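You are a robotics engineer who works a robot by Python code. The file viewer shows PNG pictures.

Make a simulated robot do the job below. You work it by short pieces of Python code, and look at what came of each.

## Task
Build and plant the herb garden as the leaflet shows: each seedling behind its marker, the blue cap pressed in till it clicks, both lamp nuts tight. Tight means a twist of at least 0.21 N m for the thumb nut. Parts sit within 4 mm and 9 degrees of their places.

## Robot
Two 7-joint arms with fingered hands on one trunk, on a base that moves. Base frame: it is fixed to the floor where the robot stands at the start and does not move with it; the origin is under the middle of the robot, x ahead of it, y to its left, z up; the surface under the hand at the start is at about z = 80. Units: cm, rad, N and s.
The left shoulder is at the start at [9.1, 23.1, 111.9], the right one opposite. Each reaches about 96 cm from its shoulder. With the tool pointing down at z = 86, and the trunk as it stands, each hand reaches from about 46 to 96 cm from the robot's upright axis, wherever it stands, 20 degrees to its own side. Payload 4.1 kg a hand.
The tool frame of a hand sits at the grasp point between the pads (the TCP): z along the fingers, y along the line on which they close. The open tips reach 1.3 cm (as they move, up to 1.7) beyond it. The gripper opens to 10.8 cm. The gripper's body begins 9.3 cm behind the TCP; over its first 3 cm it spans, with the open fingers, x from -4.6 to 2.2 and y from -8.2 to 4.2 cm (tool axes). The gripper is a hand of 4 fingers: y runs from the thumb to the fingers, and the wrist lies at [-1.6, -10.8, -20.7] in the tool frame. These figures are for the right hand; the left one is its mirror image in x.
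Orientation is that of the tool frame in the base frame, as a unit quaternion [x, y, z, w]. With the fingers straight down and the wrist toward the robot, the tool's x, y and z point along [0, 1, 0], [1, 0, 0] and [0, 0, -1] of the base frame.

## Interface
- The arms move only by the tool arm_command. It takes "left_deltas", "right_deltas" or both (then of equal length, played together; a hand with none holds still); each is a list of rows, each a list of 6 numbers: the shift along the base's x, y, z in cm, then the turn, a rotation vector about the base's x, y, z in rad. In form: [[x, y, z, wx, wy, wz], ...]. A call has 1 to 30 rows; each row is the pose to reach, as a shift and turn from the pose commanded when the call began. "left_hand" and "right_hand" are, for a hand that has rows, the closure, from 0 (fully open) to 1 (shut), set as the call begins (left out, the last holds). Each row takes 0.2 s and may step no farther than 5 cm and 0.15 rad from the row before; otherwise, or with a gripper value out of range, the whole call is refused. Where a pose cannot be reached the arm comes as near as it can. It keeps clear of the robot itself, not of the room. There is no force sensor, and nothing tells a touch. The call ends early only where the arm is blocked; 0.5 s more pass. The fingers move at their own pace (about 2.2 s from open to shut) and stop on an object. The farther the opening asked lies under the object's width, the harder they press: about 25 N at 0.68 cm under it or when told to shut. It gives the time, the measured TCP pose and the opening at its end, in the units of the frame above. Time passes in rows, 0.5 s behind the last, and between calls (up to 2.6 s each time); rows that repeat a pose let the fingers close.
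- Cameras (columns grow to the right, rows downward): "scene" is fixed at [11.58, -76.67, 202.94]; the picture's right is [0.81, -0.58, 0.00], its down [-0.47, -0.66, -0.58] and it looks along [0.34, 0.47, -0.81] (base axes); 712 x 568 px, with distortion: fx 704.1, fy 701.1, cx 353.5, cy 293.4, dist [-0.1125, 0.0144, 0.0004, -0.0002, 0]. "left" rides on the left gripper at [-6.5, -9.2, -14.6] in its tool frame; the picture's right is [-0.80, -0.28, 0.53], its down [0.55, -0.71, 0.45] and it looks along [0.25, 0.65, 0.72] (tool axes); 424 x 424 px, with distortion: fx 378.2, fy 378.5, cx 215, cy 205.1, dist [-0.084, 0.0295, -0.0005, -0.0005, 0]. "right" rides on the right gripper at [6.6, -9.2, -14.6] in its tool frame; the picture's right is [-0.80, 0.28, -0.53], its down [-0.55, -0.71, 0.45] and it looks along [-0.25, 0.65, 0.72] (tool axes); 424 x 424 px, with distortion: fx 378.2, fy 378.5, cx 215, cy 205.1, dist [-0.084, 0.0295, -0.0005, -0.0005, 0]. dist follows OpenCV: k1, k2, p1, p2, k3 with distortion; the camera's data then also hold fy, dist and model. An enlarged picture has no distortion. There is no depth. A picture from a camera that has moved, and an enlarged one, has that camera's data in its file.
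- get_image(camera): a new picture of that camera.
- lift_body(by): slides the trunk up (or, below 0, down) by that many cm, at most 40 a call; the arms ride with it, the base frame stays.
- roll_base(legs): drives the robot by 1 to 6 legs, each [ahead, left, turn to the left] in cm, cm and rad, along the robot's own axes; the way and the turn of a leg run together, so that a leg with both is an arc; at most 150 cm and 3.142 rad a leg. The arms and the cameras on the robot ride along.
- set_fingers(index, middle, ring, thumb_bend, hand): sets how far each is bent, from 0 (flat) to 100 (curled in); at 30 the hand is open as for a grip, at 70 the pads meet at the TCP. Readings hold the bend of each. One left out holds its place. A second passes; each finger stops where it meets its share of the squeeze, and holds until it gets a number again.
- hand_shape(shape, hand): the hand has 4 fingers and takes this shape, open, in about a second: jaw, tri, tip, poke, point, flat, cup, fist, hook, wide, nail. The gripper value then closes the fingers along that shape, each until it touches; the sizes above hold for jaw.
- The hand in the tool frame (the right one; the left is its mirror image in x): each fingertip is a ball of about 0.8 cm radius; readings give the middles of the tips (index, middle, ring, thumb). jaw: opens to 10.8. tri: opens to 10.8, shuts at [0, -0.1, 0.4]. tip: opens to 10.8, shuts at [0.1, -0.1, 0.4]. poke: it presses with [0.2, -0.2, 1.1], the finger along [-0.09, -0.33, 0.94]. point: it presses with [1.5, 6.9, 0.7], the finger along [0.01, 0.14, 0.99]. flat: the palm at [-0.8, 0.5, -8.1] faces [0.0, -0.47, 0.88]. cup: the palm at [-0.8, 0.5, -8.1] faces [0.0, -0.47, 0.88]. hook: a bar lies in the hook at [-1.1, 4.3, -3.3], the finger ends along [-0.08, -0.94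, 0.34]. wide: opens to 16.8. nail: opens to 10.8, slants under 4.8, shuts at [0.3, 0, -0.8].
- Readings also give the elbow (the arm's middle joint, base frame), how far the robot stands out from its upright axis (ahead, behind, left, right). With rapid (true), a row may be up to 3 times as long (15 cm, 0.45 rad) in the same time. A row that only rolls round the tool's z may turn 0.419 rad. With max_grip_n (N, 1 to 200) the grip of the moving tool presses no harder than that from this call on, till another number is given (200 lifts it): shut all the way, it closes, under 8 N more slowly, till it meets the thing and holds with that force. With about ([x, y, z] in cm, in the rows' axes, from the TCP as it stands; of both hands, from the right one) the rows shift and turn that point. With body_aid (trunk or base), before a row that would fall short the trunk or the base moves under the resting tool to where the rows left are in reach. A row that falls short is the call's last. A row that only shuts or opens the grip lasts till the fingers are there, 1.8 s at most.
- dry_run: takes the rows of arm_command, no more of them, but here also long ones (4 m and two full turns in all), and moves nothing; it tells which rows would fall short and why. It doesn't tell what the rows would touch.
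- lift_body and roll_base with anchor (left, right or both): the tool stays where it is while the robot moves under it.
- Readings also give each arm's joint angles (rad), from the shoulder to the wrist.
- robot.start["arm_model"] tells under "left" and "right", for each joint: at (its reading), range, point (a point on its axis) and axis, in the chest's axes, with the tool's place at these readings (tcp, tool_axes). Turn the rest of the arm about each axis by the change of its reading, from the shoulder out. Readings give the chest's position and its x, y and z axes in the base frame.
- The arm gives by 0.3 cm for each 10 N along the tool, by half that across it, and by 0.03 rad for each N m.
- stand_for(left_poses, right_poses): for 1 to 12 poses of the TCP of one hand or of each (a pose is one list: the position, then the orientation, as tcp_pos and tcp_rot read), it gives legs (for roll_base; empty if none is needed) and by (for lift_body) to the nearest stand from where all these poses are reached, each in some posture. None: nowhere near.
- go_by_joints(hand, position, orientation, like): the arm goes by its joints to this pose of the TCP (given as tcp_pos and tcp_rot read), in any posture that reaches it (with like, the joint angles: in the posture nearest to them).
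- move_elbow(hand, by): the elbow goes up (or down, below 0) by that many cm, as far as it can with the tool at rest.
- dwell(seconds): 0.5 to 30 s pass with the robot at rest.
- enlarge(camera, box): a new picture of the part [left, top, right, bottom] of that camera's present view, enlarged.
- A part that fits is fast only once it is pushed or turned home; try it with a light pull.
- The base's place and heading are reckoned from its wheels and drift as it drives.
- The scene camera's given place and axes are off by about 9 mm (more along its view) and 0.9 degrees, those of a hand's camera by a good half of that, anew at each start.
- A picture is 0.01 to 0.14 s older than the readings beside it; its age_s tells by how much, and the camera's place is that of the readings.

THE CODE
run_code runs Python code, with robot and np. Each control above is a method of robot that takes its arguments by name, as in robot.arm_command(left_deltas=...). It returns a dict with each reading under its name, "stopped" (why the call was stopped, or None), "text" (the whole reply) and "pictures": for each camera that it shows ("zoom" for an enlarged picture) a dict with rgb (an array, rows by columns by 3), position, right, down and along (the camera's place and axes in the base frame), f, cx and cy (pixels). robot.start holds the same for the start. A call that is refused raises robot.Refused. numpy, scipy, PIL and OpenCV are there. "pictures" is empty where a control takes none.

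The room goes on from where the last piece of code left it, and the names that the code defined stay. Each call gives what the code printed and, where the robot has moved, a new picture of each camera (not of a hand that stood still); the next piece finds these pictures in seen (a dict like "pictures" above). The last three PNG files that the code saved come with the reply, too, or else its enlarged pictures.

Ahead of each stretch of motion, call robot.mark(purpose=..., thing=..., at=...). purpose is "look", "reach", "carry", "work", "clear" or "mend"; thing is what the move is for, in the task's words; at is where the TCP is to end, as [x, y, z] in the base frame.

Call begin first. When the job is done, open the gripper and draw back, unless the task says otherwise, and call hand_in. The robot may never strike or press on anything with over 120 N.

Request:
begin()

```text
The code runs in /workdir/runs/start0.
time: 0.0
left_tcp_pos: [60.97, 3.84, 116.23]
left_tcp_rot: [0.707, 0.707, 0.0, -0.001]
left_opening: 10.75
left_shape: jaw
left_bend: [30.0, 30.0, 30.0, 30.0]
left_fingertips: [[-0.89, 6.11, 0.38], [1.01, 6.2, 0.4], [2.85, 6.23, -0.03], [0.69, -6.16, 0.13]]
left_joint angles: [1.829, 0.829, -1.016, 1.559, -1.792, 1.698, -2.053]
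left_elbow: [41.95, 36.24, 126.89]
right_tcp_pos: [54.19, -40.14, 103.03]
right_tcp_rot: [0.708, 0.706, -0.001, -0.002]
right_opening: 10.75
right_shape: jaw
right_bend: [30.0, 30.0, 30.0, 30.0]
right_fingertips: [[0.89, 6.09, 0.33], [-0.96, 6.21, 0.48], [-2.83, 6.29, -0.01], [-0.7, -6.09, 0.24]]
right_joint angles: [0.777, 1.749, -0.51, 2.304, 1.381, -1.194, 0.944]
right_elbow: [14.92, -60.51, 118.57]
trunk travel left (down, up): [-60.0, 34.0]
robot x, y, heading: [0.08, 0.27, -0.005]
stands out: [69.0, 28.9, 43.7, 68.6]
chest position: [0.33, -0.18, 109.28]
chest axes: [[1.0, 0.0, -0.0037], [0.0, 1.0, 0.0014], [0.0037, -0.0014, 1.0]]
at 0 s; pictures: scene, right, left
```

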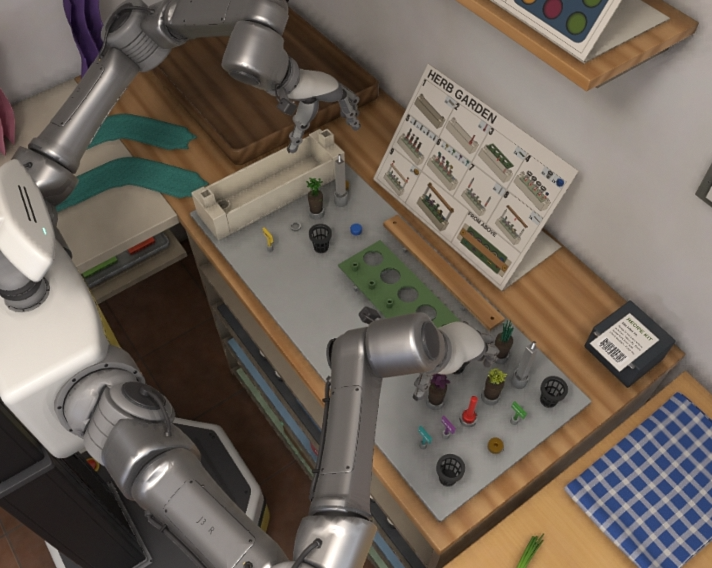

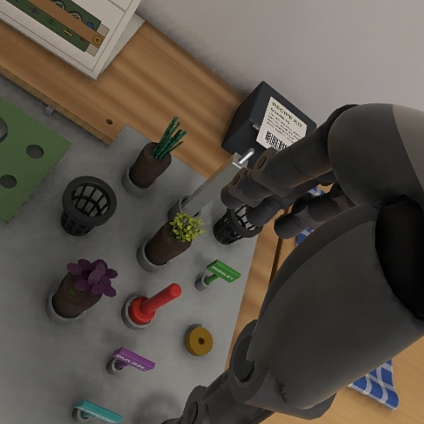

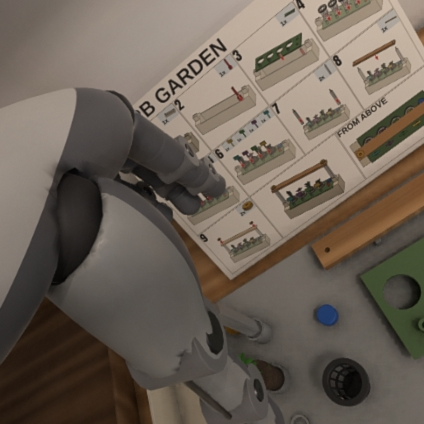

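```python
from PIL import Image
import os
print(os.getcwd())
print(robot.start.keys())
def sv(p,name):
    Image.fromarray(np.asarray(p['rgb']).astype(np.uint8)).save(name)
def zoom(cam,box,name=None):
    r=robot.enlarge(camera=cam,box=box)
    p=r['pictures']['zoom']
    if name: sv(p,name)
    return p
z1=zoom('scene',[370,60,585,295],'leaf.png')
print({k:(v.shape if k=='rgb' else v) for k,v in z1.items()})
for c in robot.start['pictures']:
    print(c,{k:(v.shape if k=='rgb' else v) for k,v in robot.start['pictures'][c].items()})
print(robot.start['arm_model'])
```

```text
/workdir/runs/start0
dict_keys(['stopped', 'text', 'time', 'left_tcp_pos', 'left_tcp_rot', 'left_opening', 'left_shape', 'left_bend', 'left_fingertips', 'left_joint angles', 'left_elbow', 'right_tcp_pos', 'right_tcp_rot', 'right_opening', 'right_shape', 'right_bend', 'right_fingertips', 'right_joint angles', 'right_elbow', 'trunk travel left (down, up)', 'robot x, y, heading', 'stands out', 'chest position', 'chest axes', 'pictures', 'arm_model'])
{'position': array([ 11.58, -76.67, 202.94]), 'right': array([ 0.8144, -0.5803,  0.    ]), 'down': array([-0.4719, -0.6622, -0.582 ]), 'along': array([ 0.3378,  0.474 , -0.8132]), 'f': 1659.5, 'cx': 56.3, 'cy': 567.1, 'age_s': 0.103, 'rgb': (571, 712, 3)}
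scene {'position': array([ 11.58, -76.67, 202.94]), 'right': array([ 0.8144, -0.5803,  0.    ]), 'down': array([-0.4719, -0.6622, -0.582 ]), 'along': array([ 0.3378,  0.474 , -0.8132]), 'f': 704.1, 'cx': 353.5, 'cy': 293.4, 'fy': 701.1, 'dist': array([-0.1125,  0.0144,  0.0004, -0.0002,  0.    ]), 'model': 'radial', 'age_s': 0.103, 'rgb': (568, 712, 3)}
right {'position': array([ 45.01, -33.52, 117.67]), 'right': array([ 0.2837, -0.798 ,  0.5317]), 'down': array([-0.7073, -0.5486, -0.4458]), 'along': array([ 0.6475, -0.2496, -0.72  ]), 'f': 378.2, 'cx': 215.0, 'cy': 205.1, 'fy': 378.5, 'dist': array([-0.084 ,  0.0295, -0.0005, -0.0005,  0.    ]), 'model': 'radial', 'age_s': 0.09, 'rgb': (424, 424, 3)}
left {'position': array([ 51.8 ,  -2.8 , 130.77]), 'right': array([-0.2831, -0.7979, -0.5322]), 'down': array([-0.7058,  0.549 , -0.4478]), 'along': array([ 0.6495,  0.2488, -0.7186]), 'f': 378.2, 'cx': 215.0, 'cy': 205.1, 'fy': 378.5, 'dist': array([-0.084 ,  0.0295, -0.0005, -0.0005,  0.    ]), 'model': 'radial', 'age_s': 0.109, 'rgb': (424, 424, 3)}
{'left': {'at': [1.8298, 0.82938, -1.01508, 1.55858, -1.79263, 1.69855, -2.05321], 'range': [[-1.15192, 2.96706], [-0.40143, 2.56563], [-2.56563, 2.56563], [0.03491, 2.51327], [-2.86234, 2.86234], [-2.00713, 2.00713], [-3.00197, 3.00197]], 'point': [[6.6, 16.72, 0.03], [8.69, 23.27, 2.64], [18.26, 28.07, 6.81], [41.46, 36.48, 17.72], [47.13, 28.55, 22.89], [49.01, 5.81, 27.97], [52.35, 5.81, 23.6]], 'axis': [[0.0011, -0.9558, -0.2942], [-0.2595, -0.2844, 0.9229], [-0.833, -0.4176, -0.3629], [0.4782, -0.2137, -0.8519], [-0.2883, 0.878, -0.3821], [0.7041, 0.4649, 0.5369], [-0.6069, 0.0014, 0.7948]], 'slides': [False, False, False, False, False, False, False], 'tcp': [59.96, 4.16, 7.35], 'tool_axes': [[0.0, 1.0, -0.0017], [1.0,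 0.0, 0.0064], [0.0064, -0.0017, -1.0]]}, 'right': {'at': [0.77754, 1.74952, -0.51033, 2.30401, 1.38038, -1.19311, 0.94405], 'range': [[-1.15192, 2.96706], [-0.40143, 2.56563], [-2.56563, 2.56563], [0.03491, 2.51327], [-2.86234, 2.86234], [-2.00713, 2.00713], [-3.00197, 3.00197]], 'point': [[6.6, -16.41, 0.08], [8.12, -23.59, 0.69], [9.09, -34.77, 3.13], [14.38, -60.43, 9.59], [23.55, -54.48, 10.98], [42.51, -41.41, 15.0], [45.85, -41.42, 10.63]], 'axis': [[-0.0011, -0.9549, 0.2969], [-0.7102, -0.2082, -0.6725], [0.0841, -0.9735, 0.2126], [-0.2629, 0.1841, 0.9471], [0.6578, 0.7523, 0.0364], [0.6433, -0.5863, 0.4924], [0.6067, -0.0019, -0.795]], 'slides': [False, False, False, False, False, False, False], 'tcp': [53.46, -39.84, -5.63], 'tool_axes': [[0.001, 1.0, -0.0017], [1.0, -0.0009, 0.0061], [0.0061, -0.0017, -1.0]]}}
at 0 s; pictures: leaf.png
```

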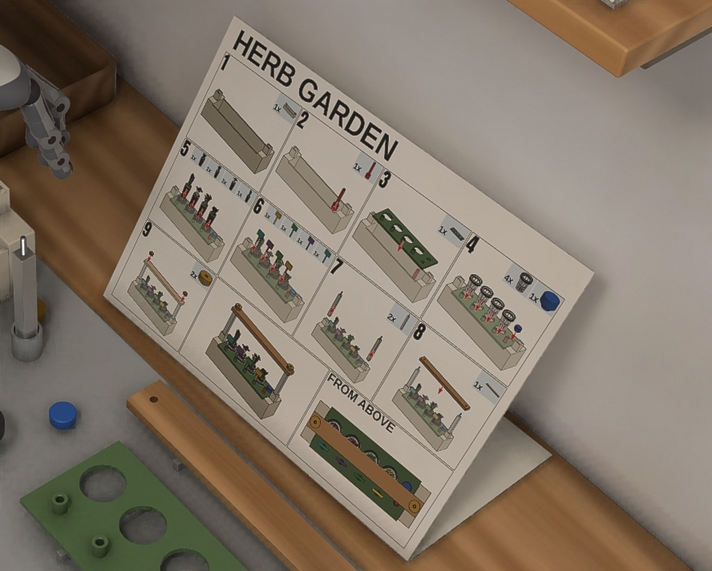

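```python
z=zoom('scene',[405,75,505,165],'a.png')
z=zoom('scene',[475,115,575,215],'b.png')
z=zoom('scene',[375,110,475,200],'c.png')
```

```text
at 0 s; pictures: a.png, b.png, c.png
```

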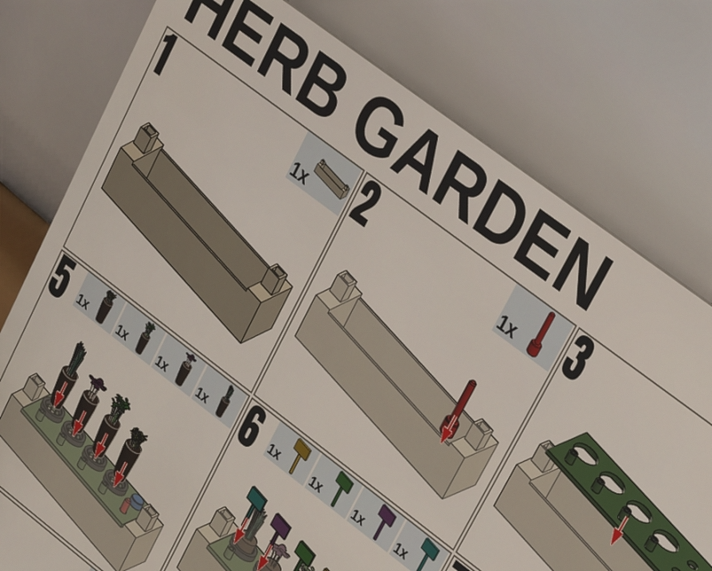

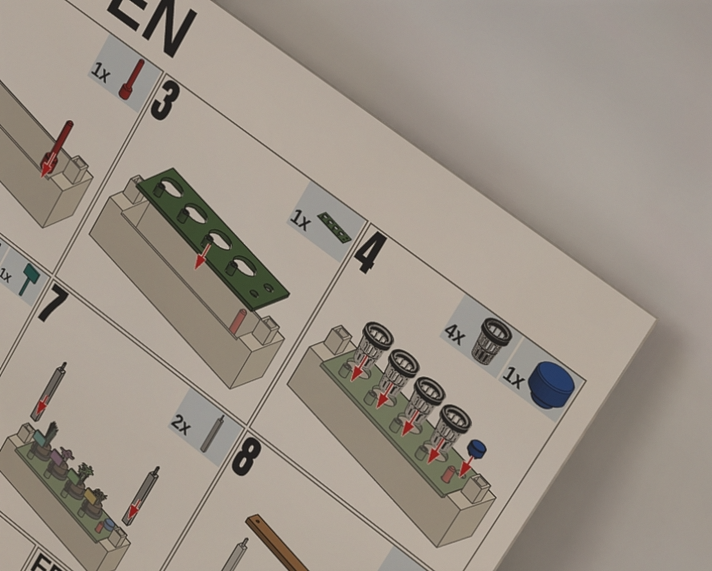

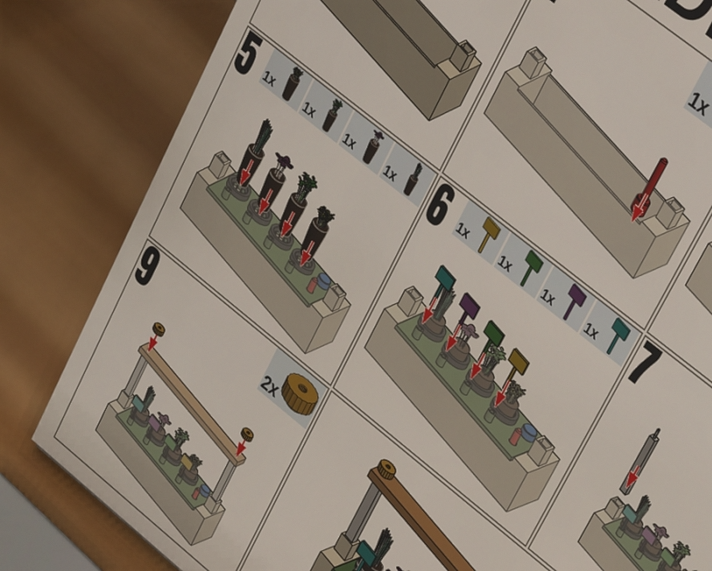

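```python
z=zoom('scene',[375,155,465,245],'a.png')
z=zoom('scene',[440,195,540,290],'b.png')
z=zoom('left',[150,20,424,290],'c.png')
```

```text
at 0 s; pictures: a.png, b.png, c.png
```

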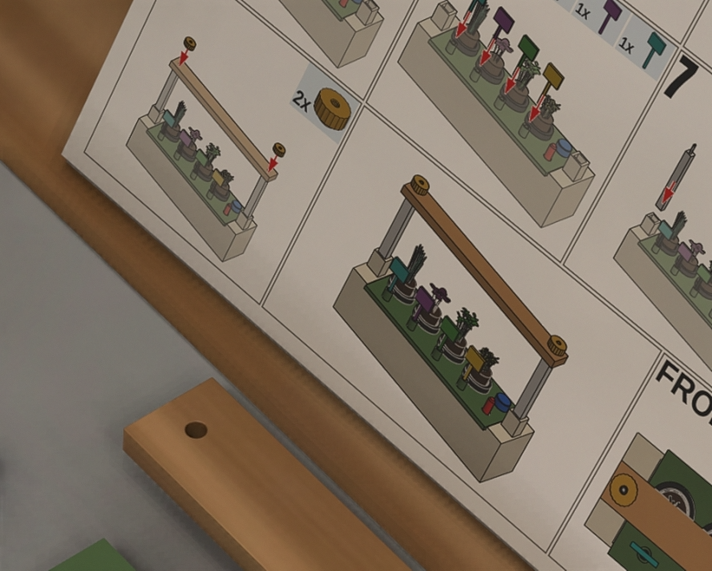

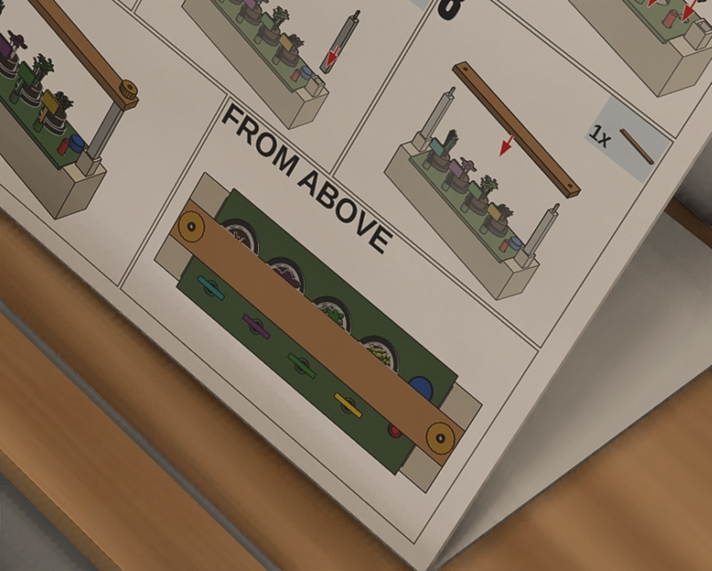

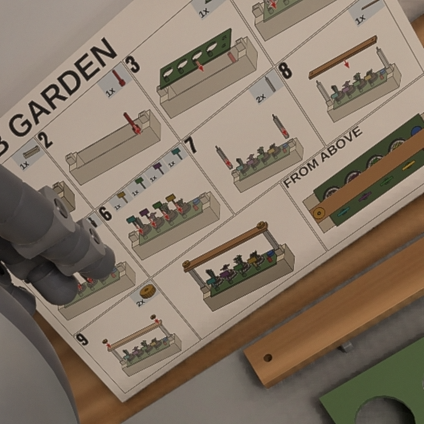

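```python
z=zoom('scene',[180,115,380,265],'a.png')
z=zoom('scene',[320,205,520,365],'b.png')
z=zoom('scene',[400,310,600,500],'c.png')
```

```text
at 0 s; pictures: a.png, b.png, c.png
```

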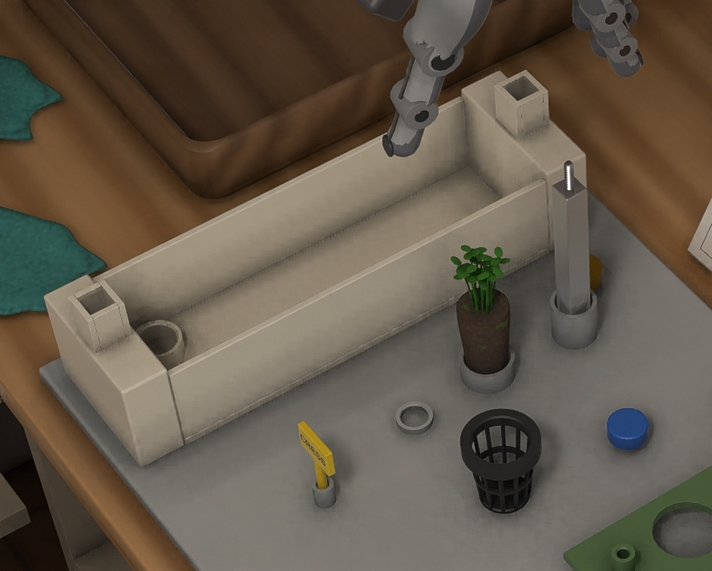

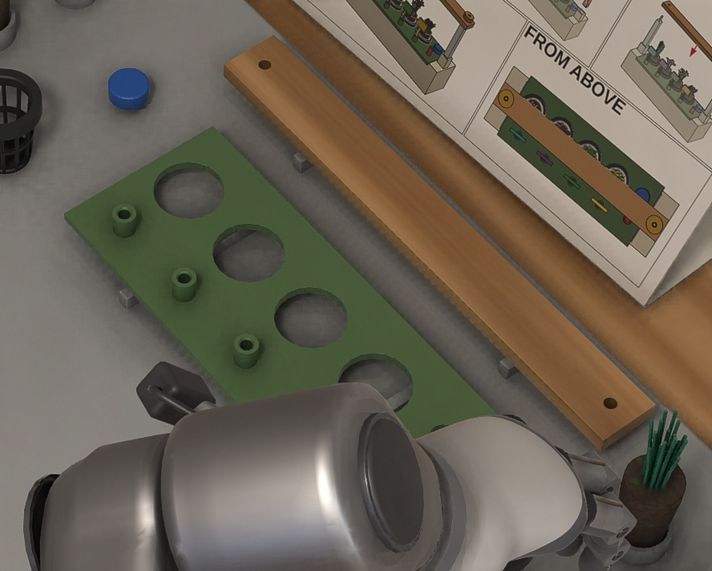

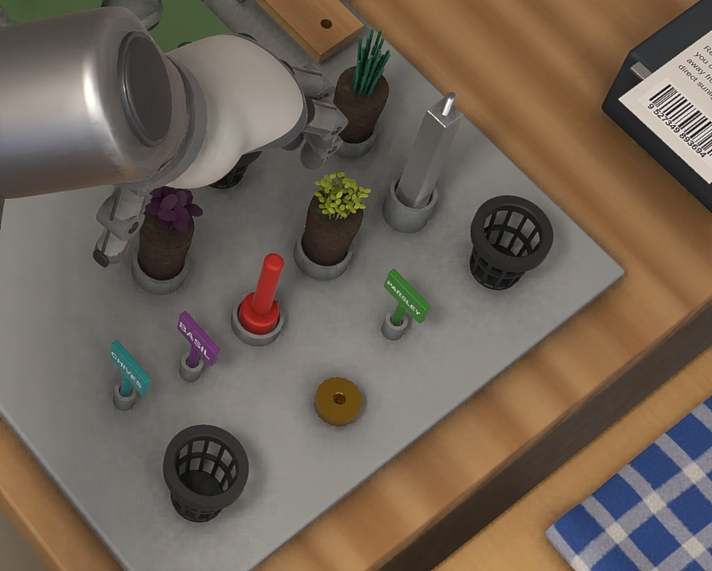

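```python
import cv2, pickle
from scipy.spatial.transform import Rotation as Rot
from scipy.optimize import least_squares
from PIL import ImageDraw
np.set_printoptions(precision=3,suppress=True,linewidth=160)
def KD(p):
    K=np.array([[p['f'],0,p['cx']],[0,p.get('fy',p['f']),p['cy']],[0,0,1.]])
    return K,np.array(p.get('dist',np.zeros(5)),float)
def RC(p):
    R=np.array([p['right'],p['down'],p['along']],float).T
    u,s,vt=np.linalg.svd(R); return u@vt, np.array(p['position'],float)
def ray0(p,u,v):
    K,D=KD(p); n=cv2.undistortPoints(np.array([[[u,v]]],float),K,D)[0,0]
    R,C=RC(p); d=R@np.array([n[0],n[1],1.]); return C,d/np.linalg.norm(d)
def onz0(p,u,v,z):
    C,d=ray0(p,u,v); return C+d*(z-C[2])/d[2]
P={}
P['s_tankN']=zoom('scene',[185,165,285,245],'a.png')
P['s_tankF']=zoom('scene',[275,120,375,200],'b.png')
P['s_left']=zoom('scene',[255,175,375,265],'c.png')
S0=robot.start['pictures']['scene']
for n,(u,v) in dict(tankNR=(219,241),matNL=(191,214),potL=(321,248),cap=(356,231),ring=(296,226),cress=(270,247),pars=(316,213),postL=(341,202),matFR=(590,403),matNR=(442,520),deckNL=(339,267),deckFL=(380,241),barL=(394,223),barR=(492,318),float=(470,419),potNR=(449,479),potFR=(550,401),nutR=(495,446)).items():
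    print(n,onz0(S0,u,v,80))
```

```text
tankNR [46.237 24.805 80.   ]
matNL [44.88  36.024 80.   ]
potL [64.014  9.53  80.   ]
cap [73.381  9.066 80.   ]
ring [62.989 18.364 80.   ]
cress [54.798 16.48  80.   ]
pars [68.995 19.047 80.   ]
postL [75.779 18.533 80.   ]
matFR [ 84.995 -53.48   80.   ]
matNR [ 46.725 -54.244  80.   ]
deckNL [64.216  2.709 80.   ]
deckFL [76.074  3.466 80.   ]
barL [81.984  5.954 80.   ]
barR [ 82.67  -27.124  80.   ]
float [ 63.579 -42.136  80.   ]
potNR [ 52.594 -49.075  80.   ]
potFR [ 78.861 -48.457  80.   ]
nutR [ 63.75  -49.153  80.   ]
at 0 s; pictures: a.png, b.png, c.png
```

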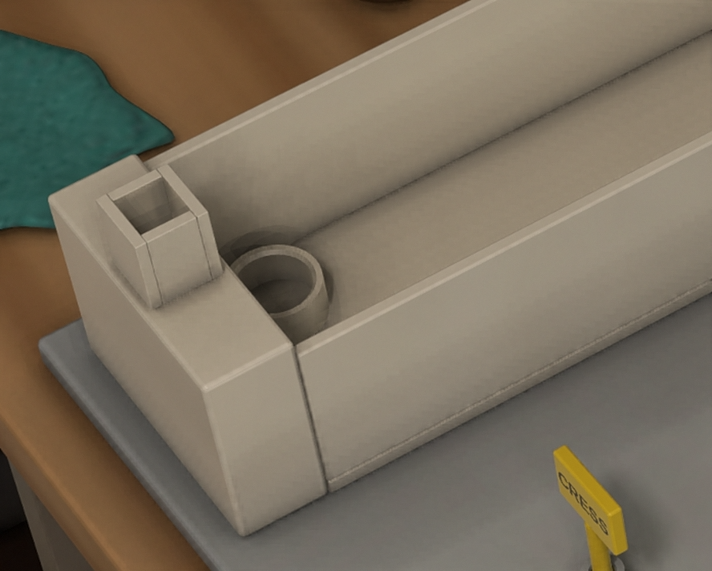

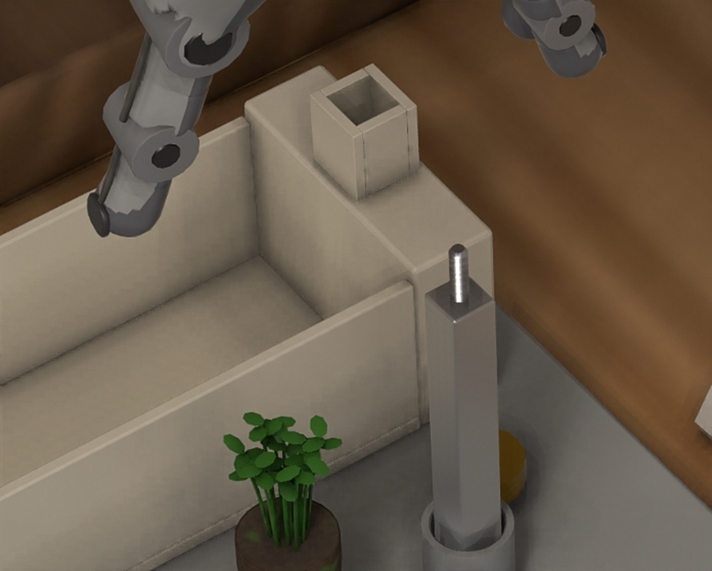

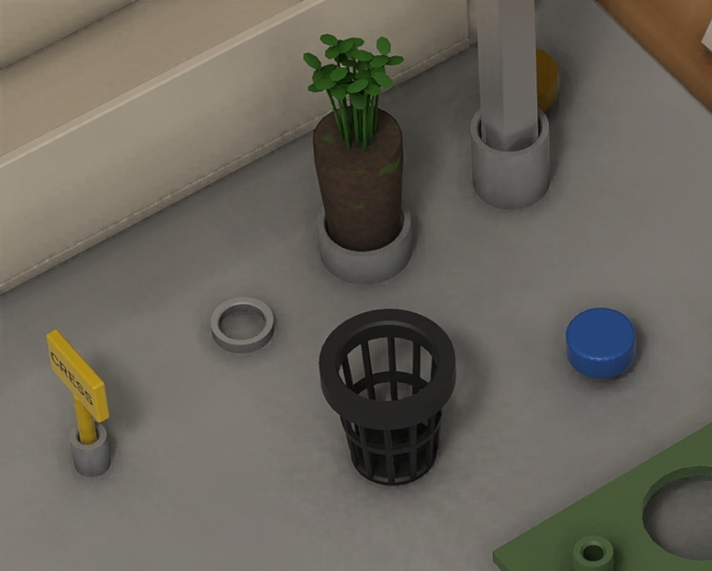

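```python
P['r0_a']=zoom('right',[40,100,240,300],'a.png')
P['r0_b']=zoom('right',[40,224,240,424],'b.png')
P['l0_a']=zoom('left',[210,210,424,424],'c.png')
```

```text
at 0 s; pictures: a.png, b.png, c.png
```

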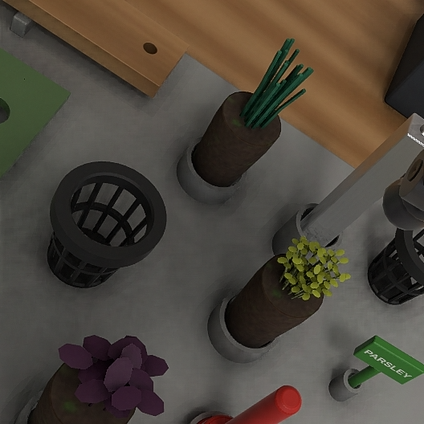

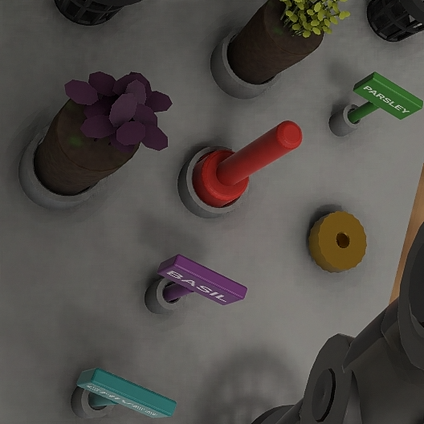

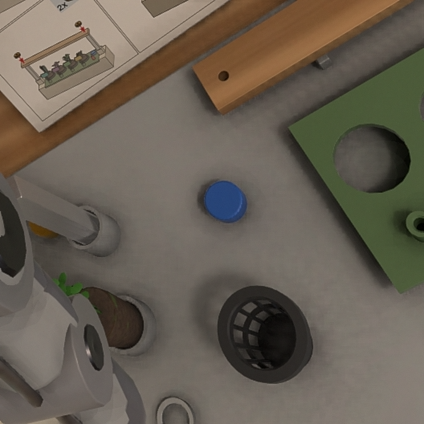

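```python
lib = r'''
import numpy as np, cv2, pickle
from PIL import Image, ImageDraw
from scipy.spatial.transform import Rotation as Rot
from scipy.optimize import least_squares
'''
CAL={'scene':np.zeros(6),'left':np.zeros(6),'right':np.zeros(6)}   # t (cm, cam axes), w (rad, cam axes)
for k in P: P[k]['cam']={'s':'scene','r':'right','l':'left'}[k[0]]
for c in ('scene','left','right'):
    P[c[0]+'0']=dict(robot.start['pictures'][c]); P[c[0]+'0']['cam']=c
def pose(p,cal=None):
    cal=CAL if cal is None else cal
    R,C=RC(p); x=cal[p['cam']]
    return R@Rot.from_rotvec(x[3:]).as_matrix(), C+R@x[:3]
def proj(p,X,cal=None):
    X=np.asarray(X,float); R,C=pose(p,cal); Y=(np.atleast_2d(X)-C)@R
    x=Y[:,0]/Y[:,2]; y=Y[:,1]/Y[:,2]
    K,D=KD(p); r2=x*x+y*y; k=1+D[0]*r2+D[1]*r2*r2+D[4]*r2**3
    xd=x*k+2*D[2]*x*y+D[3]*(r2+2*x*x); yd=y*k+D[2]*(r2+2*y*y)+2*D[3]*x*y
    o=np.c_[K[0,0]*xd+K[0,2],K[1,1]*yd+K[1,2]]
    return o[0] if X.ndim==1 else o
def ray(p,u,v,cal=None):
    K,D=KD(p); n=cv2.undistortPoints(np.array([[[u,v]]],float),K,D)[0,0]
    R,C=pose(p,cal); d=R@np.array([n[0],n[1],1.]); return C,d/np.linalg.norm(d)
def onz(p,u,v,z):
    C,d=ray(p,u,v); return C+d*(z-C[2])/d[2]
def tri(obs):
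    A=np.zeros((3,3)); b=np.zeros(3); rs=[]
    for p,u,v in obs:
        p=P[p] if isinstance(p,str) else p
        C,d=ray(p,u,v); M=np.eye(3)-np.outer(d,d); A+=M; b+=M@C; rs.append((C,M))
    X=np.linalg.solve(A,b); return X,[round(float(np.linalg.norm(M@(X-C))),3) for C,M in rs]
def Z(cam,u,v,half,key=None,name=None):
    W,H=(712,568) if cam=='scene' else (424,424)
    hx=half*W/H
    u=min(max(u,hx),W-hx); v=min(max(v,half),H-half)
    p=zoom(cam,[int(round(u-hx)),int(round(v-half)),int(round(u+hx)),int(round(v+half))],name); p=dict(p); p['cam']=cam
    if key: P[key]=p
    return p
def img(p): return Image.fromarray(np.asarray(p['rgb']).astype(np.uint8))
def mont(ims,name,cols=3):
    ims=[img(i) if isinstance(i,dict) else i for i in ims]
    w=max(i.width for i in ims); h=max(i.height for i in ims); rows=-(-len(ims)//cols)
    M=Image.new('RGB',(w*min(cols,len(ims)),h*rows))
    for k,i in enumerate(ims): M.paste(i,((k%cols)*w,(k//cols)*h))
    M.save(name)
Z('scene',400,232,48,'s_barL','a.png')
Z('scene',490,320,48,'s_barR','b.png')
Z('scene',478,420,48,'s_float','c.png')
for k in ('s_barL','s_barR','s_float'): print(P[k]['f'],P[k]['cx'],P[k]['cy'],P[k]['rgb'].shape)
```

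```text
4142.0 80.8 649.8 (571, 712, 3)
4112.6 -447.4 127.9 (571, 712, 3)
4068.3 -371.8 -457.3 (571, 712, 3)
at 0 s; pictures: a.png, b.png, c.png
```

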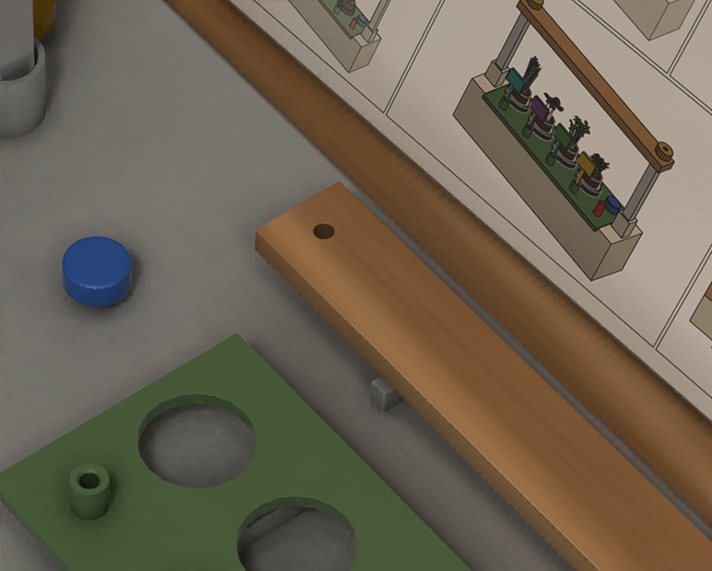

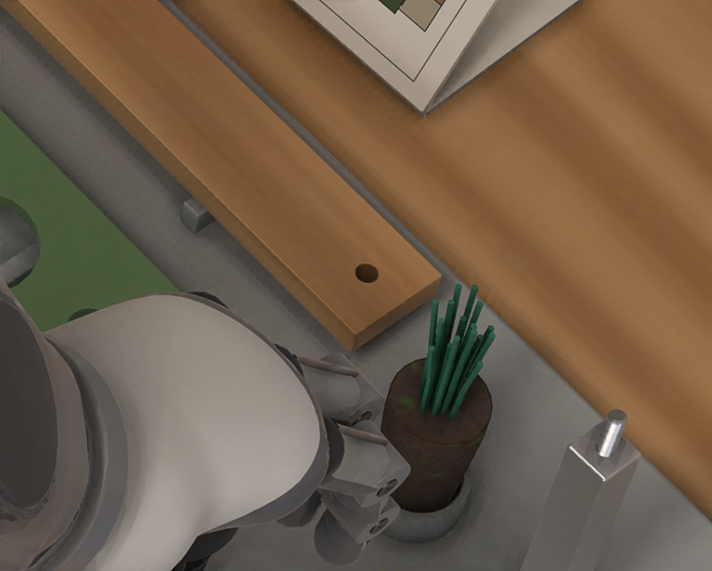

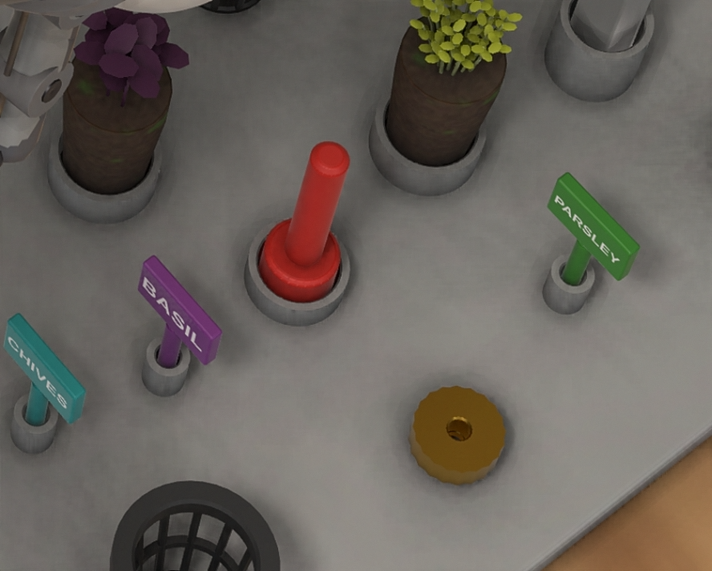

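```python
Z('left',325,255,40,'l0_bar');Z('left',375,300,48,'l0_deck');Z('left',335,350,55,'l0_pot')
mont([P['l0_bar'],P['l0_deck'],P['l0_pot']],'a.png')
Z('right',90,115,50,'r0_bar');Z('right',190,315,48,'r0_nut');Z('right',110,380,44,'r0_mark')
mont([P['r0_bar'],P['r0_nut'],P['r0_mark']],'b.png')
Z('right',235,180,45,'r0_fing');Z('left',195,185,45,'l0_fing');Z('right',45,175,45,'r0_deck')
mont([P['r0_fing'],P['l0_fing'],P['r0_deck']],'c.png')
```

```text
at 0 s; pictures: a.png, b.png, c.png
```

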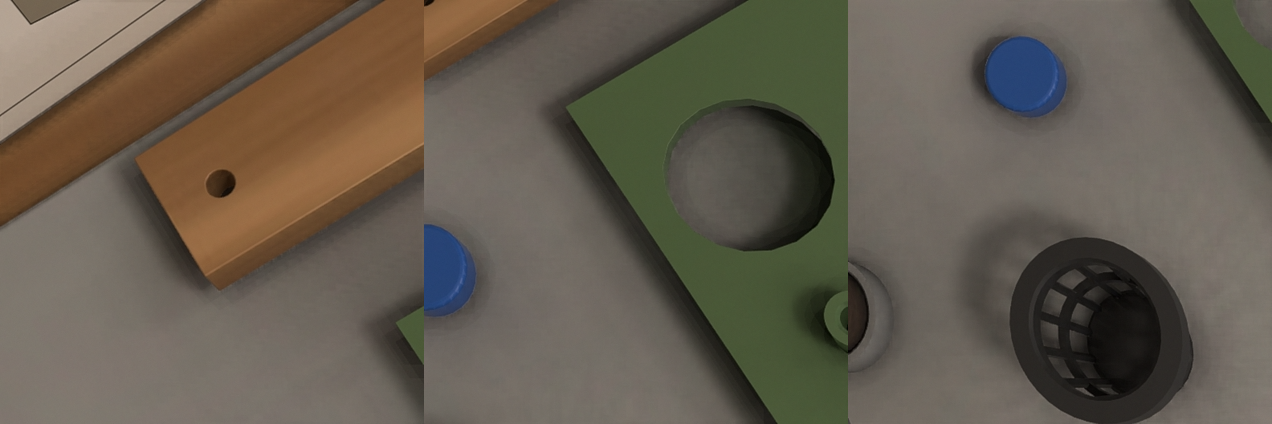

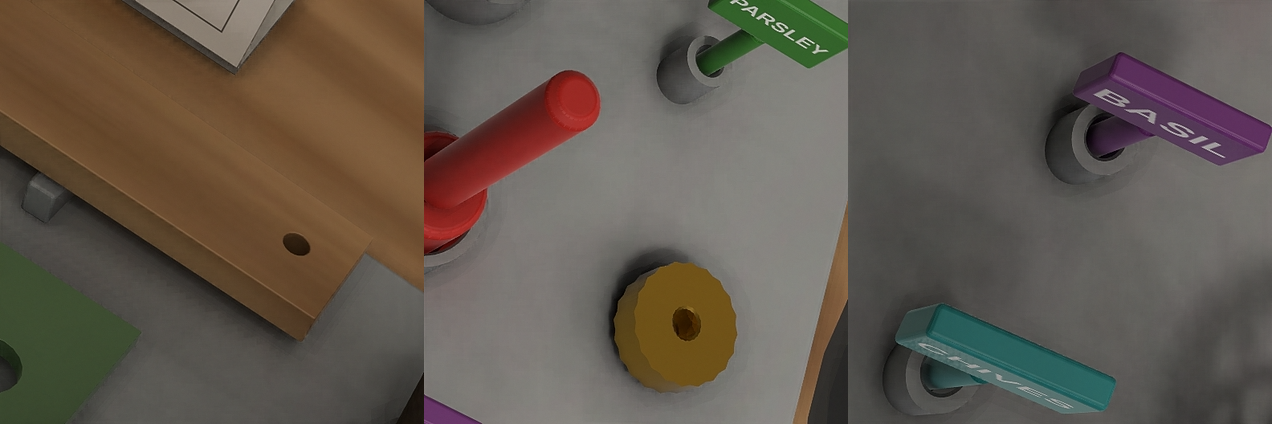

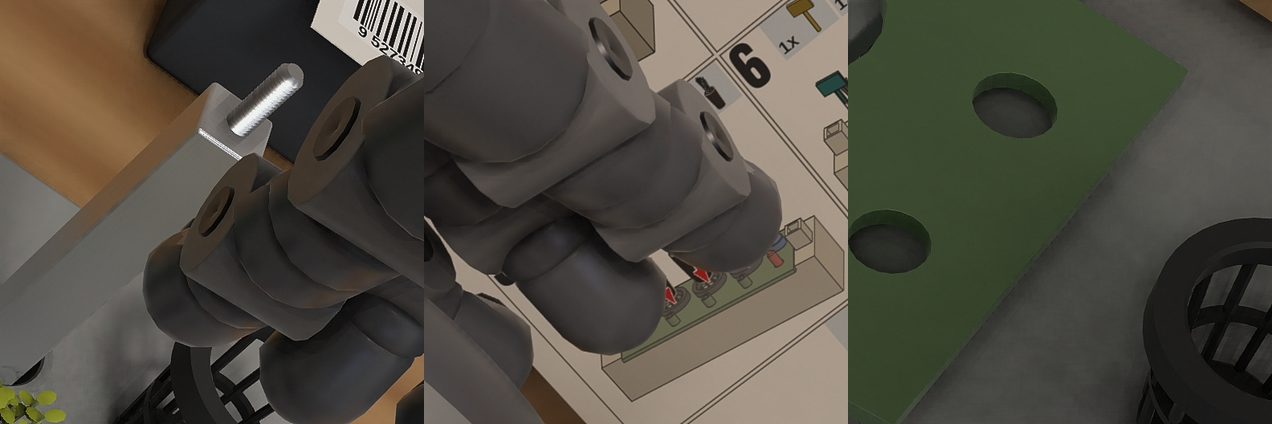

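```python
def toolpose(r,h):
    return Rot.from_quat(r[h+'_tcp_rot']).as_matrix(), np.array(r[h+'_tcp_pos'],float)
def tips(r,h):
    R,t=toolpose(r,h); return np.array(r[h+'_fingertips'])@R.T+t
def draw_balls(p,Xs,rad=0.8,im=None,col=(255,255,0)):
    im=img(p) if im is None else im; d=ImageDraw.Draw(im); R,C=pose(p)
    for X in Xs:
        n=(X-C)/np.linalg.norm(X-C); a=np.cross(n,[0.3,0.2,1]); a/=np.linalg.norm(a); b=np.cross(n,a)
        t=np.linspace(0,2*np.pi,40); q=proj(p,X+rad*(np.outer(np.cos(t),a)+np.outer(np.sin(t),b)))
        d.line([tuple(x) for x in q],fill=col,width=1)
    return im
st=robot.start
Z('right',265,210,50,'r0_fing2');Z('left',185,190,45,'l0_fing2')
mont([draw_balls(P['r0_fing2'],tips(st,'right')),draw_balls(P['l0_fing2'],tips(st,'left'))],'a.png')
Z('scene',325,125,48,'s_lhand'); Z('scene',455,378,48,'s_rhand')
draw_balls(P['s_lhand'],tips(st,'left')).save('b.png')
draw_balls(P['s_rhand'],tips(st,'right')).save('c.png')
for k,h in (('r0_fing2','right'),('l0_fing2','left'),('s_lhand','left'),('s_rhand','right')): print(k,proj(P[k],tips(st,h)))
```

```text
r0_fing2 [[  67.883  121.715]
 [ 165.706  193.743]
 [ 287.568  246.1  ]
 [-131.177 1116.557]]
l0_fing2 [[ 275.586  207.507]
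 [ 157.337  286.734]
 [  25.968  348.541]
 [ 489.801 1332.089]]
s_lhand [[490.579 370.215]
 [458.166 335.924]
 [425.5   292.892]
 [130.854 494.723]]
s_rhand [[396.165 162.019]
 [441.884 209.475]
 [491.    247.434]
 [ 89.584 427.896]]
at 0 s; pictures: a.png, b.png, c.png
```

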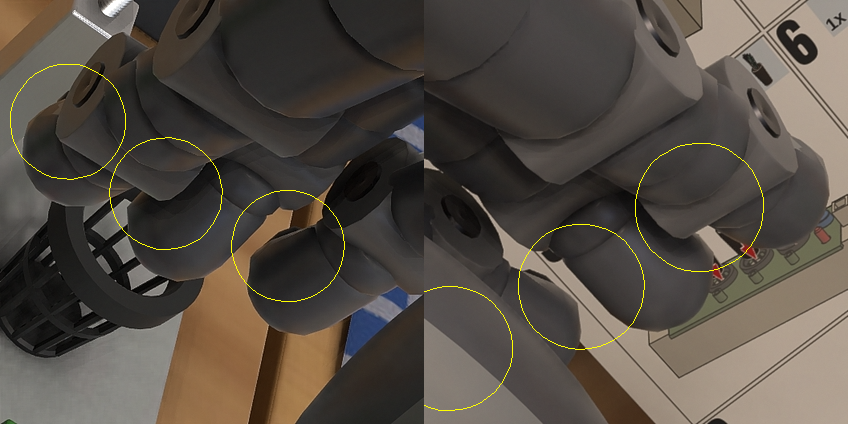

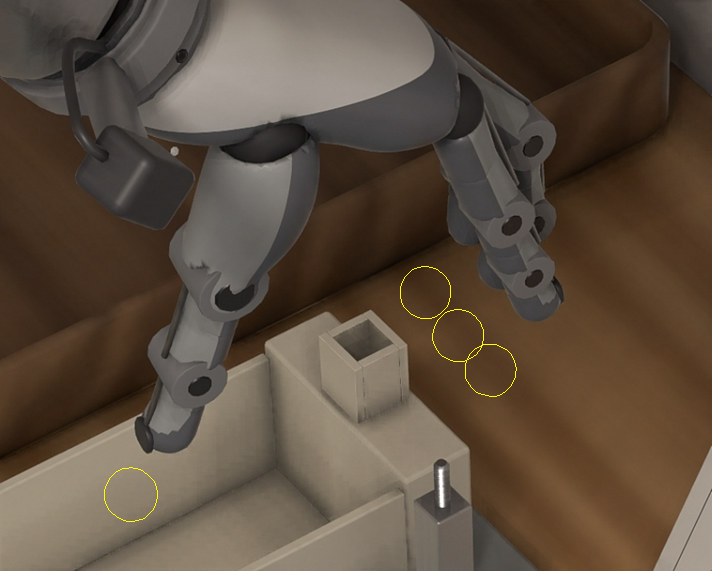

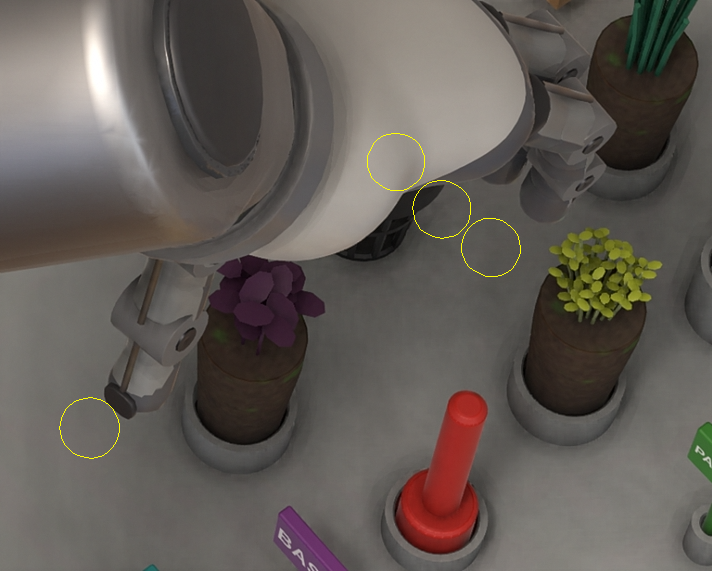

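```python
OBS={}   # name -> list of (pic,u,v,sigma_px)
def ob(name,*lst,s=1.5):
    for p,u,v in lst: OBS.setdefault(name,[]).append((p,u,v,s))
KNOWN=[] # (pic,u,v,X,sigma_cm)
ob('barholeL',('s_barL',323.5,231.5),('l0_bar',220.5,183.5))
ob('barNL',('s_barL',256,233),('l0_bar',208,276),s=2.5)
ob('barFL',('s_barL',339,183),('l0_bar',136,159),s=2.5)
ob('deckFL',('s_barL',237,334),('l0_bar',396,322),('l0_deck',142,107))
ob('deckH1',('s_barL',197,440.5),('l0_deck',325,174.5))
ob('cap',('s_barL',97,262),('l0_pot',175,74),('s_left',601,334),s=2)
ob('potL',('s_left',388,362),('l0_pot',252,331),s=2.5)
ob('barholeR',('s_barR',367,273),('r0_bar',296.5,244))
ob('barNR',('s_barR',356,334),('r0_bar',315,319),s=2.5)
ob('barFR',('s_barR',441,274),('r0_bar',372,240),s=2.5)
ob('leafBR',('s_barR',424,112),('r0_bar',235,70),s=2.5)
ob('leafframeBR',('s_barR',414,80),('r0_bar',223,32))
ob('nutR',('s_float',459,429),('r0_nut',262,324))
ob('floatTop',('s_float',329,157),('r0_nut',150,99),s=2)
ob('studR',('s_barR',617,417),('r0_fing',291,76),s=2.5)
ob('basilTL',('s_float',152,257),('r0_mark',272,53),s=2.5)
ob('chivesTL',('s_float',17,314),('r0_mark',94,303),s=2.5)
tr=tips(st,'right'); tl=tips(st,'left')
for p,X,uv in [('r0_fing2',tr[0],(78,151)),('r0_fing2',tr[1],(182,224)),('r0_fing2',tr[2],(303,280)),
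               ('l0_fing2',tl[0],(344,188)),('l0_fing2',tl[1],(227,270)),('l0_fing2',tl[2],(95,333)),
               ('s_lhand',tl[0],(534,295)),('s_lhand',tl[1],(503,263)),('s_lhand',tl[3],(170,426)),
               ('s_rhand',tr[2],(546,194)),('s_rhand',tr[3],(137,386))]:
    KNOWN.append((p,uv[0],uv[1],X,0.1))
SAMEZ=[['barholeL','barholeR','barNL','barFL','barNR','barFR'],['deckFL','deckH1'],['basilTL','chivesTL']]
PT={}
def BA(verbose=True,posenoise=True):
    names=[n for n in OBS if len(OBS[n])>1]
    cams=['scene','left','right']
    x0=np.concatenate([CAL[c] for c in cams]+[tri([o[:3] for o in OBS[n]])[0] for n in names])
    def res(x,lab=None):
        cal={c:x[6*i:6*i+6] for i,c in enumerate(cams)}; X={n:x[18+3*i:21+3*i] for i,n in enumerate(names)}
        r=[]
        r+=list(cal['scene']/np.array([.8,.8,1.3,.013,.013,.013]))
        for c in ('left','right'): r+=list(cal[c]/np.array([.45,.45,.6,.008,.008,.008]))
        for n in names:
            for p,u,v,s in OBS[n]:
                pp=P[p]; sc=pp['f']/np.linalg.norm(X[n]-pp['position'])
                s2=np.hypot(s,0.0 if pp['cam']=='scene' else 0.03*sc)
                e=proj(pp,X[n],cal)-(u,v); r+=list(e/s2)
                if lab is not None: lab.append((n,p,(e/sc).round(3)))
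        for p,u,v,Xk,s in KNOWN:
            pp=P[p]; sc=pp['f']/np.linalg.norm(Xk-pp['position'])
            e=(proj(pp,Xk,cal)-(u,v))/sc; r+=list(e/s)
            if lab is not None: lab.append(('known',p,e.round(3)))
        for g in SAMEZ:
            zs=np.array([X[n][2] for n in g if n in X]); r+=list((zs-zs.mean())/0.03)
        return np.array(r)
    s=least_squares(res,x0,loss='soft_l1',f_scale=1.5,x_scale='jac')
    for i,c in enumerate(cams): CAL[c]=s.x[6*i:6*i+6].copy()
    for i,n in enumerate(names): PT[n]=s.x[18+3*i:21+3*i].copy()
    cov=np.linalg.inv(s.jac.T@s.jac); sd=np.sqrt(np.diag(cov))
    print('cost',s.cost,len(s.fun)-len(s.x))
    for i,c in enumerate(cams): print(c,CAL[c][:3],np.degrees(CAL[c][3:]),'sd',sd[6*i:6*i+3],np.degrees(sd[6*i+3:6*i+6]))
    lab=[]; res(s.x,lab)
    if verbose:
        for i,n in enumerate(names): print(n,PT[n],sd[18+3*i:21+3*i])
    for l in lab:
        if np.abs(l[2]).max()>0.07: print(l)
BA()
```

```text
cost 9.023029446539534 53
scene [0.388 0.122 1.747] [-0.75  -0.811  0.002] sd [0.594 0.528 0.313] [0.247 0.285 0.116]
left [-0.801  0.177  0.48 ] [-0.071 -0.253 -0.126] sd [0.159 0.135 0.342] [0.297 0.337 0.331]
right [-0.196 -0.325  0.68 ] [ 0.262  0.232 -0.137] sd [0.153 0.128 0.172] [0.28  0.337 0.305]
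barholeL [76.619  2.096 83.659] [0.305 0.223 0.401]
barNL [74.566  3.551 83.656] [0.299 0.231 0.401]
barFL [78.515  3.674 83.658] [0.322 0.236 0.402]
deckFL [71.267  0.236 83.358] [0.277 0.217 0.395]
deckH1 [67.117 -2.946 83.363] [0.256 0.209 0.394]
cap [69.243  6.305 82.92 ] [0.296 0.267 0.474]
potL [60.522  7.181 86.51 ] [0.255 0.273 0.48 ]
barholeR [ 77.469 -29.145  83.657] [0.295 0.132 0.401]
barNR [ 75.532 -30.783  83.657] [0.287 0.13  0.401]
barFR [ 79.432 -30.669  83.656] [0.314 0.14  0.401]
leafBR [ 85.613 -23.778  80.182] [0.492 0.235 0.627]
leafframeBR [ 85.652 -22.965  81.184] [0.45  0.222 0.574]
nutR [ 60.583 -49.688  82.447] [0.16  0.141 0.263]
floatTop [ 60.247 -42.509  89.725] [0.138 0.096 0.219]
studR [ 73.312 -42.196  95.956] [0.185 0.096 0.208]
basilTL [ 54.886 -41.111  86.945] [0.142 0.102 0.258]
chivesTL [ 50.363 -40.219  86.946] [0.132 0.102 0.259]
('known', 's_lhand', array([0.033, 0.085]))
('known', 's_rhand', array([0.038, 0.079]))
('known', 's_rhand', array([ 0.034, -0.185]))
at 0 s; pictures: none, as the robot has not moved
```

```python
def height(p,top,bot,z0):
    B=onz(p,*bot,z0); C,d=ray(p,*top)
    t=((B[:2]-C[:2])@d[:2])/(d[:2]@d[:2]); T=C+t*d
    return B,T
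zm=81.1
pN=P['s_tankN'];pF=P['s_tankF']
print(height(pN,(206,389),(243,535),zm)); print(height(pN,(293,341),(328,492),zm)); print(height(pF,(414,269),(420,430),zm))
zt=height(pN,(206,389),(243,535),zm)[1][2]
for n,p,uv in [('NL',pN,(49,198)),('NL2',pN,(137,155)),('NR',pN,(206,389)),('NR2',pN,(293,341)),('FL2',pF,(246,104)),('FL',pF,(322,65)),('FR',pF,(492,232)),('FR2',pF,(414,269))]: print(n,onz(p,*uv,zt))
print(height(pN,(134,243),(153,308),zt))
zs=height(pN,(134,243),(153,308),zt)[1][2]
for p,uv in [(pN,(98,197)),(pN,(167,166)),(pN,(208,210)),(pN,(134,243)),(pF,(310,96)),(pF,(372,64)),(pF,(417,104)),(pF,(355,133))]: print(onz(p,*uv,zs))
print('matNL',onz(pN,40,342,zm))
S0=P['s0']
for n,(u,v) in dict(cress=(270,247),pars=(316,213),postL=(341,202),matFR=(590,403),matNR=(442,520),potNR=(449,479),potFR=(550,401)).items(): print(n,onz(S0,u,v,zm))
print('deckNL',onz(S0,339,267,83.36))
print('cress',height(P['s_left'],(78,355),(92,461),zm))
print('pars',height(P['s_left'],(352,50),(366,248),zm))
print('ring',onz(P['s_left'],243,328,zm))
print('postholder',onz(P['s_left'],511,177,zm))
```

```text
(array([43.287, 22.481, 81.1  ]), array([43.344, 22.463, 88.078]))
(array([46.34 , 22.459, 81.1  ]), array([46.385, 22.444, 88.282]))
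(array([74.356, 22.698, 81.1  ]), array([74.406, 22.666, 88.496]))
NL [43.113 32.309 88.078]
NL2 [46.233 32.334 88.078]
NR [43.344 22.463 88.078]
NR2 [46.446 22.621 88.078]
FL2 [74.427 32.748 88.078]
FL [77.538 32.85  88.078]
FR [77.662 22.956 88.078]
FR2 [74.635 23.031 88.078]
(array([43.588, 26.322, 88.078]), array([43.557, 26.331, 91.021]))
[43.555 28.656 91.021]
[45.887 28.57  91.021]
[46.035 26.219 91.021]
[43.557 26.331 91.021]
[74.718 29.019 91.021]
[77.205 29.103 91.021]
[77.338 26.669 91.021]
[74.945 26.715 91.021]
matNL [41.808 33.466 81.1  ]
cress [51.592 14.102 81.1  ]
pars [65.239 16.518 81.1  ]
postL [71.758 15.99  81.1  ]
matFR [ 81.315 -53.589  81.1  ]
matNR [ 44.431 -54.518  81.1  ]
potNR [ 50.066 -49.464  81.1  ]
potFR [ 75.378 -48.754  81.1  ]
deckNL [59.889 -0.696 83.36 ]
cress (array([51.284, 13.5  , 81.1  ]), array([51.43 , 13.437, 87.148]))
pars (array([65.259, 16.32 , 81.1  ]), array([65.331, 16.279, 91.883]))
ring [59.269 15.679 81.1  ]
postholder [71.851 16.093 81.1  ]
at 0 s; pictures: none, as the robot has not moved
```

```python
Z('scene',555,400,48,'s_FR','a.png')
Z('scene',450,478,48,'s_NR','b.png')
Z('scene',375,290,48,'s_deck','c.png')
```

```text
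at 0 s; pictures: a.png, b.png, c.png
```

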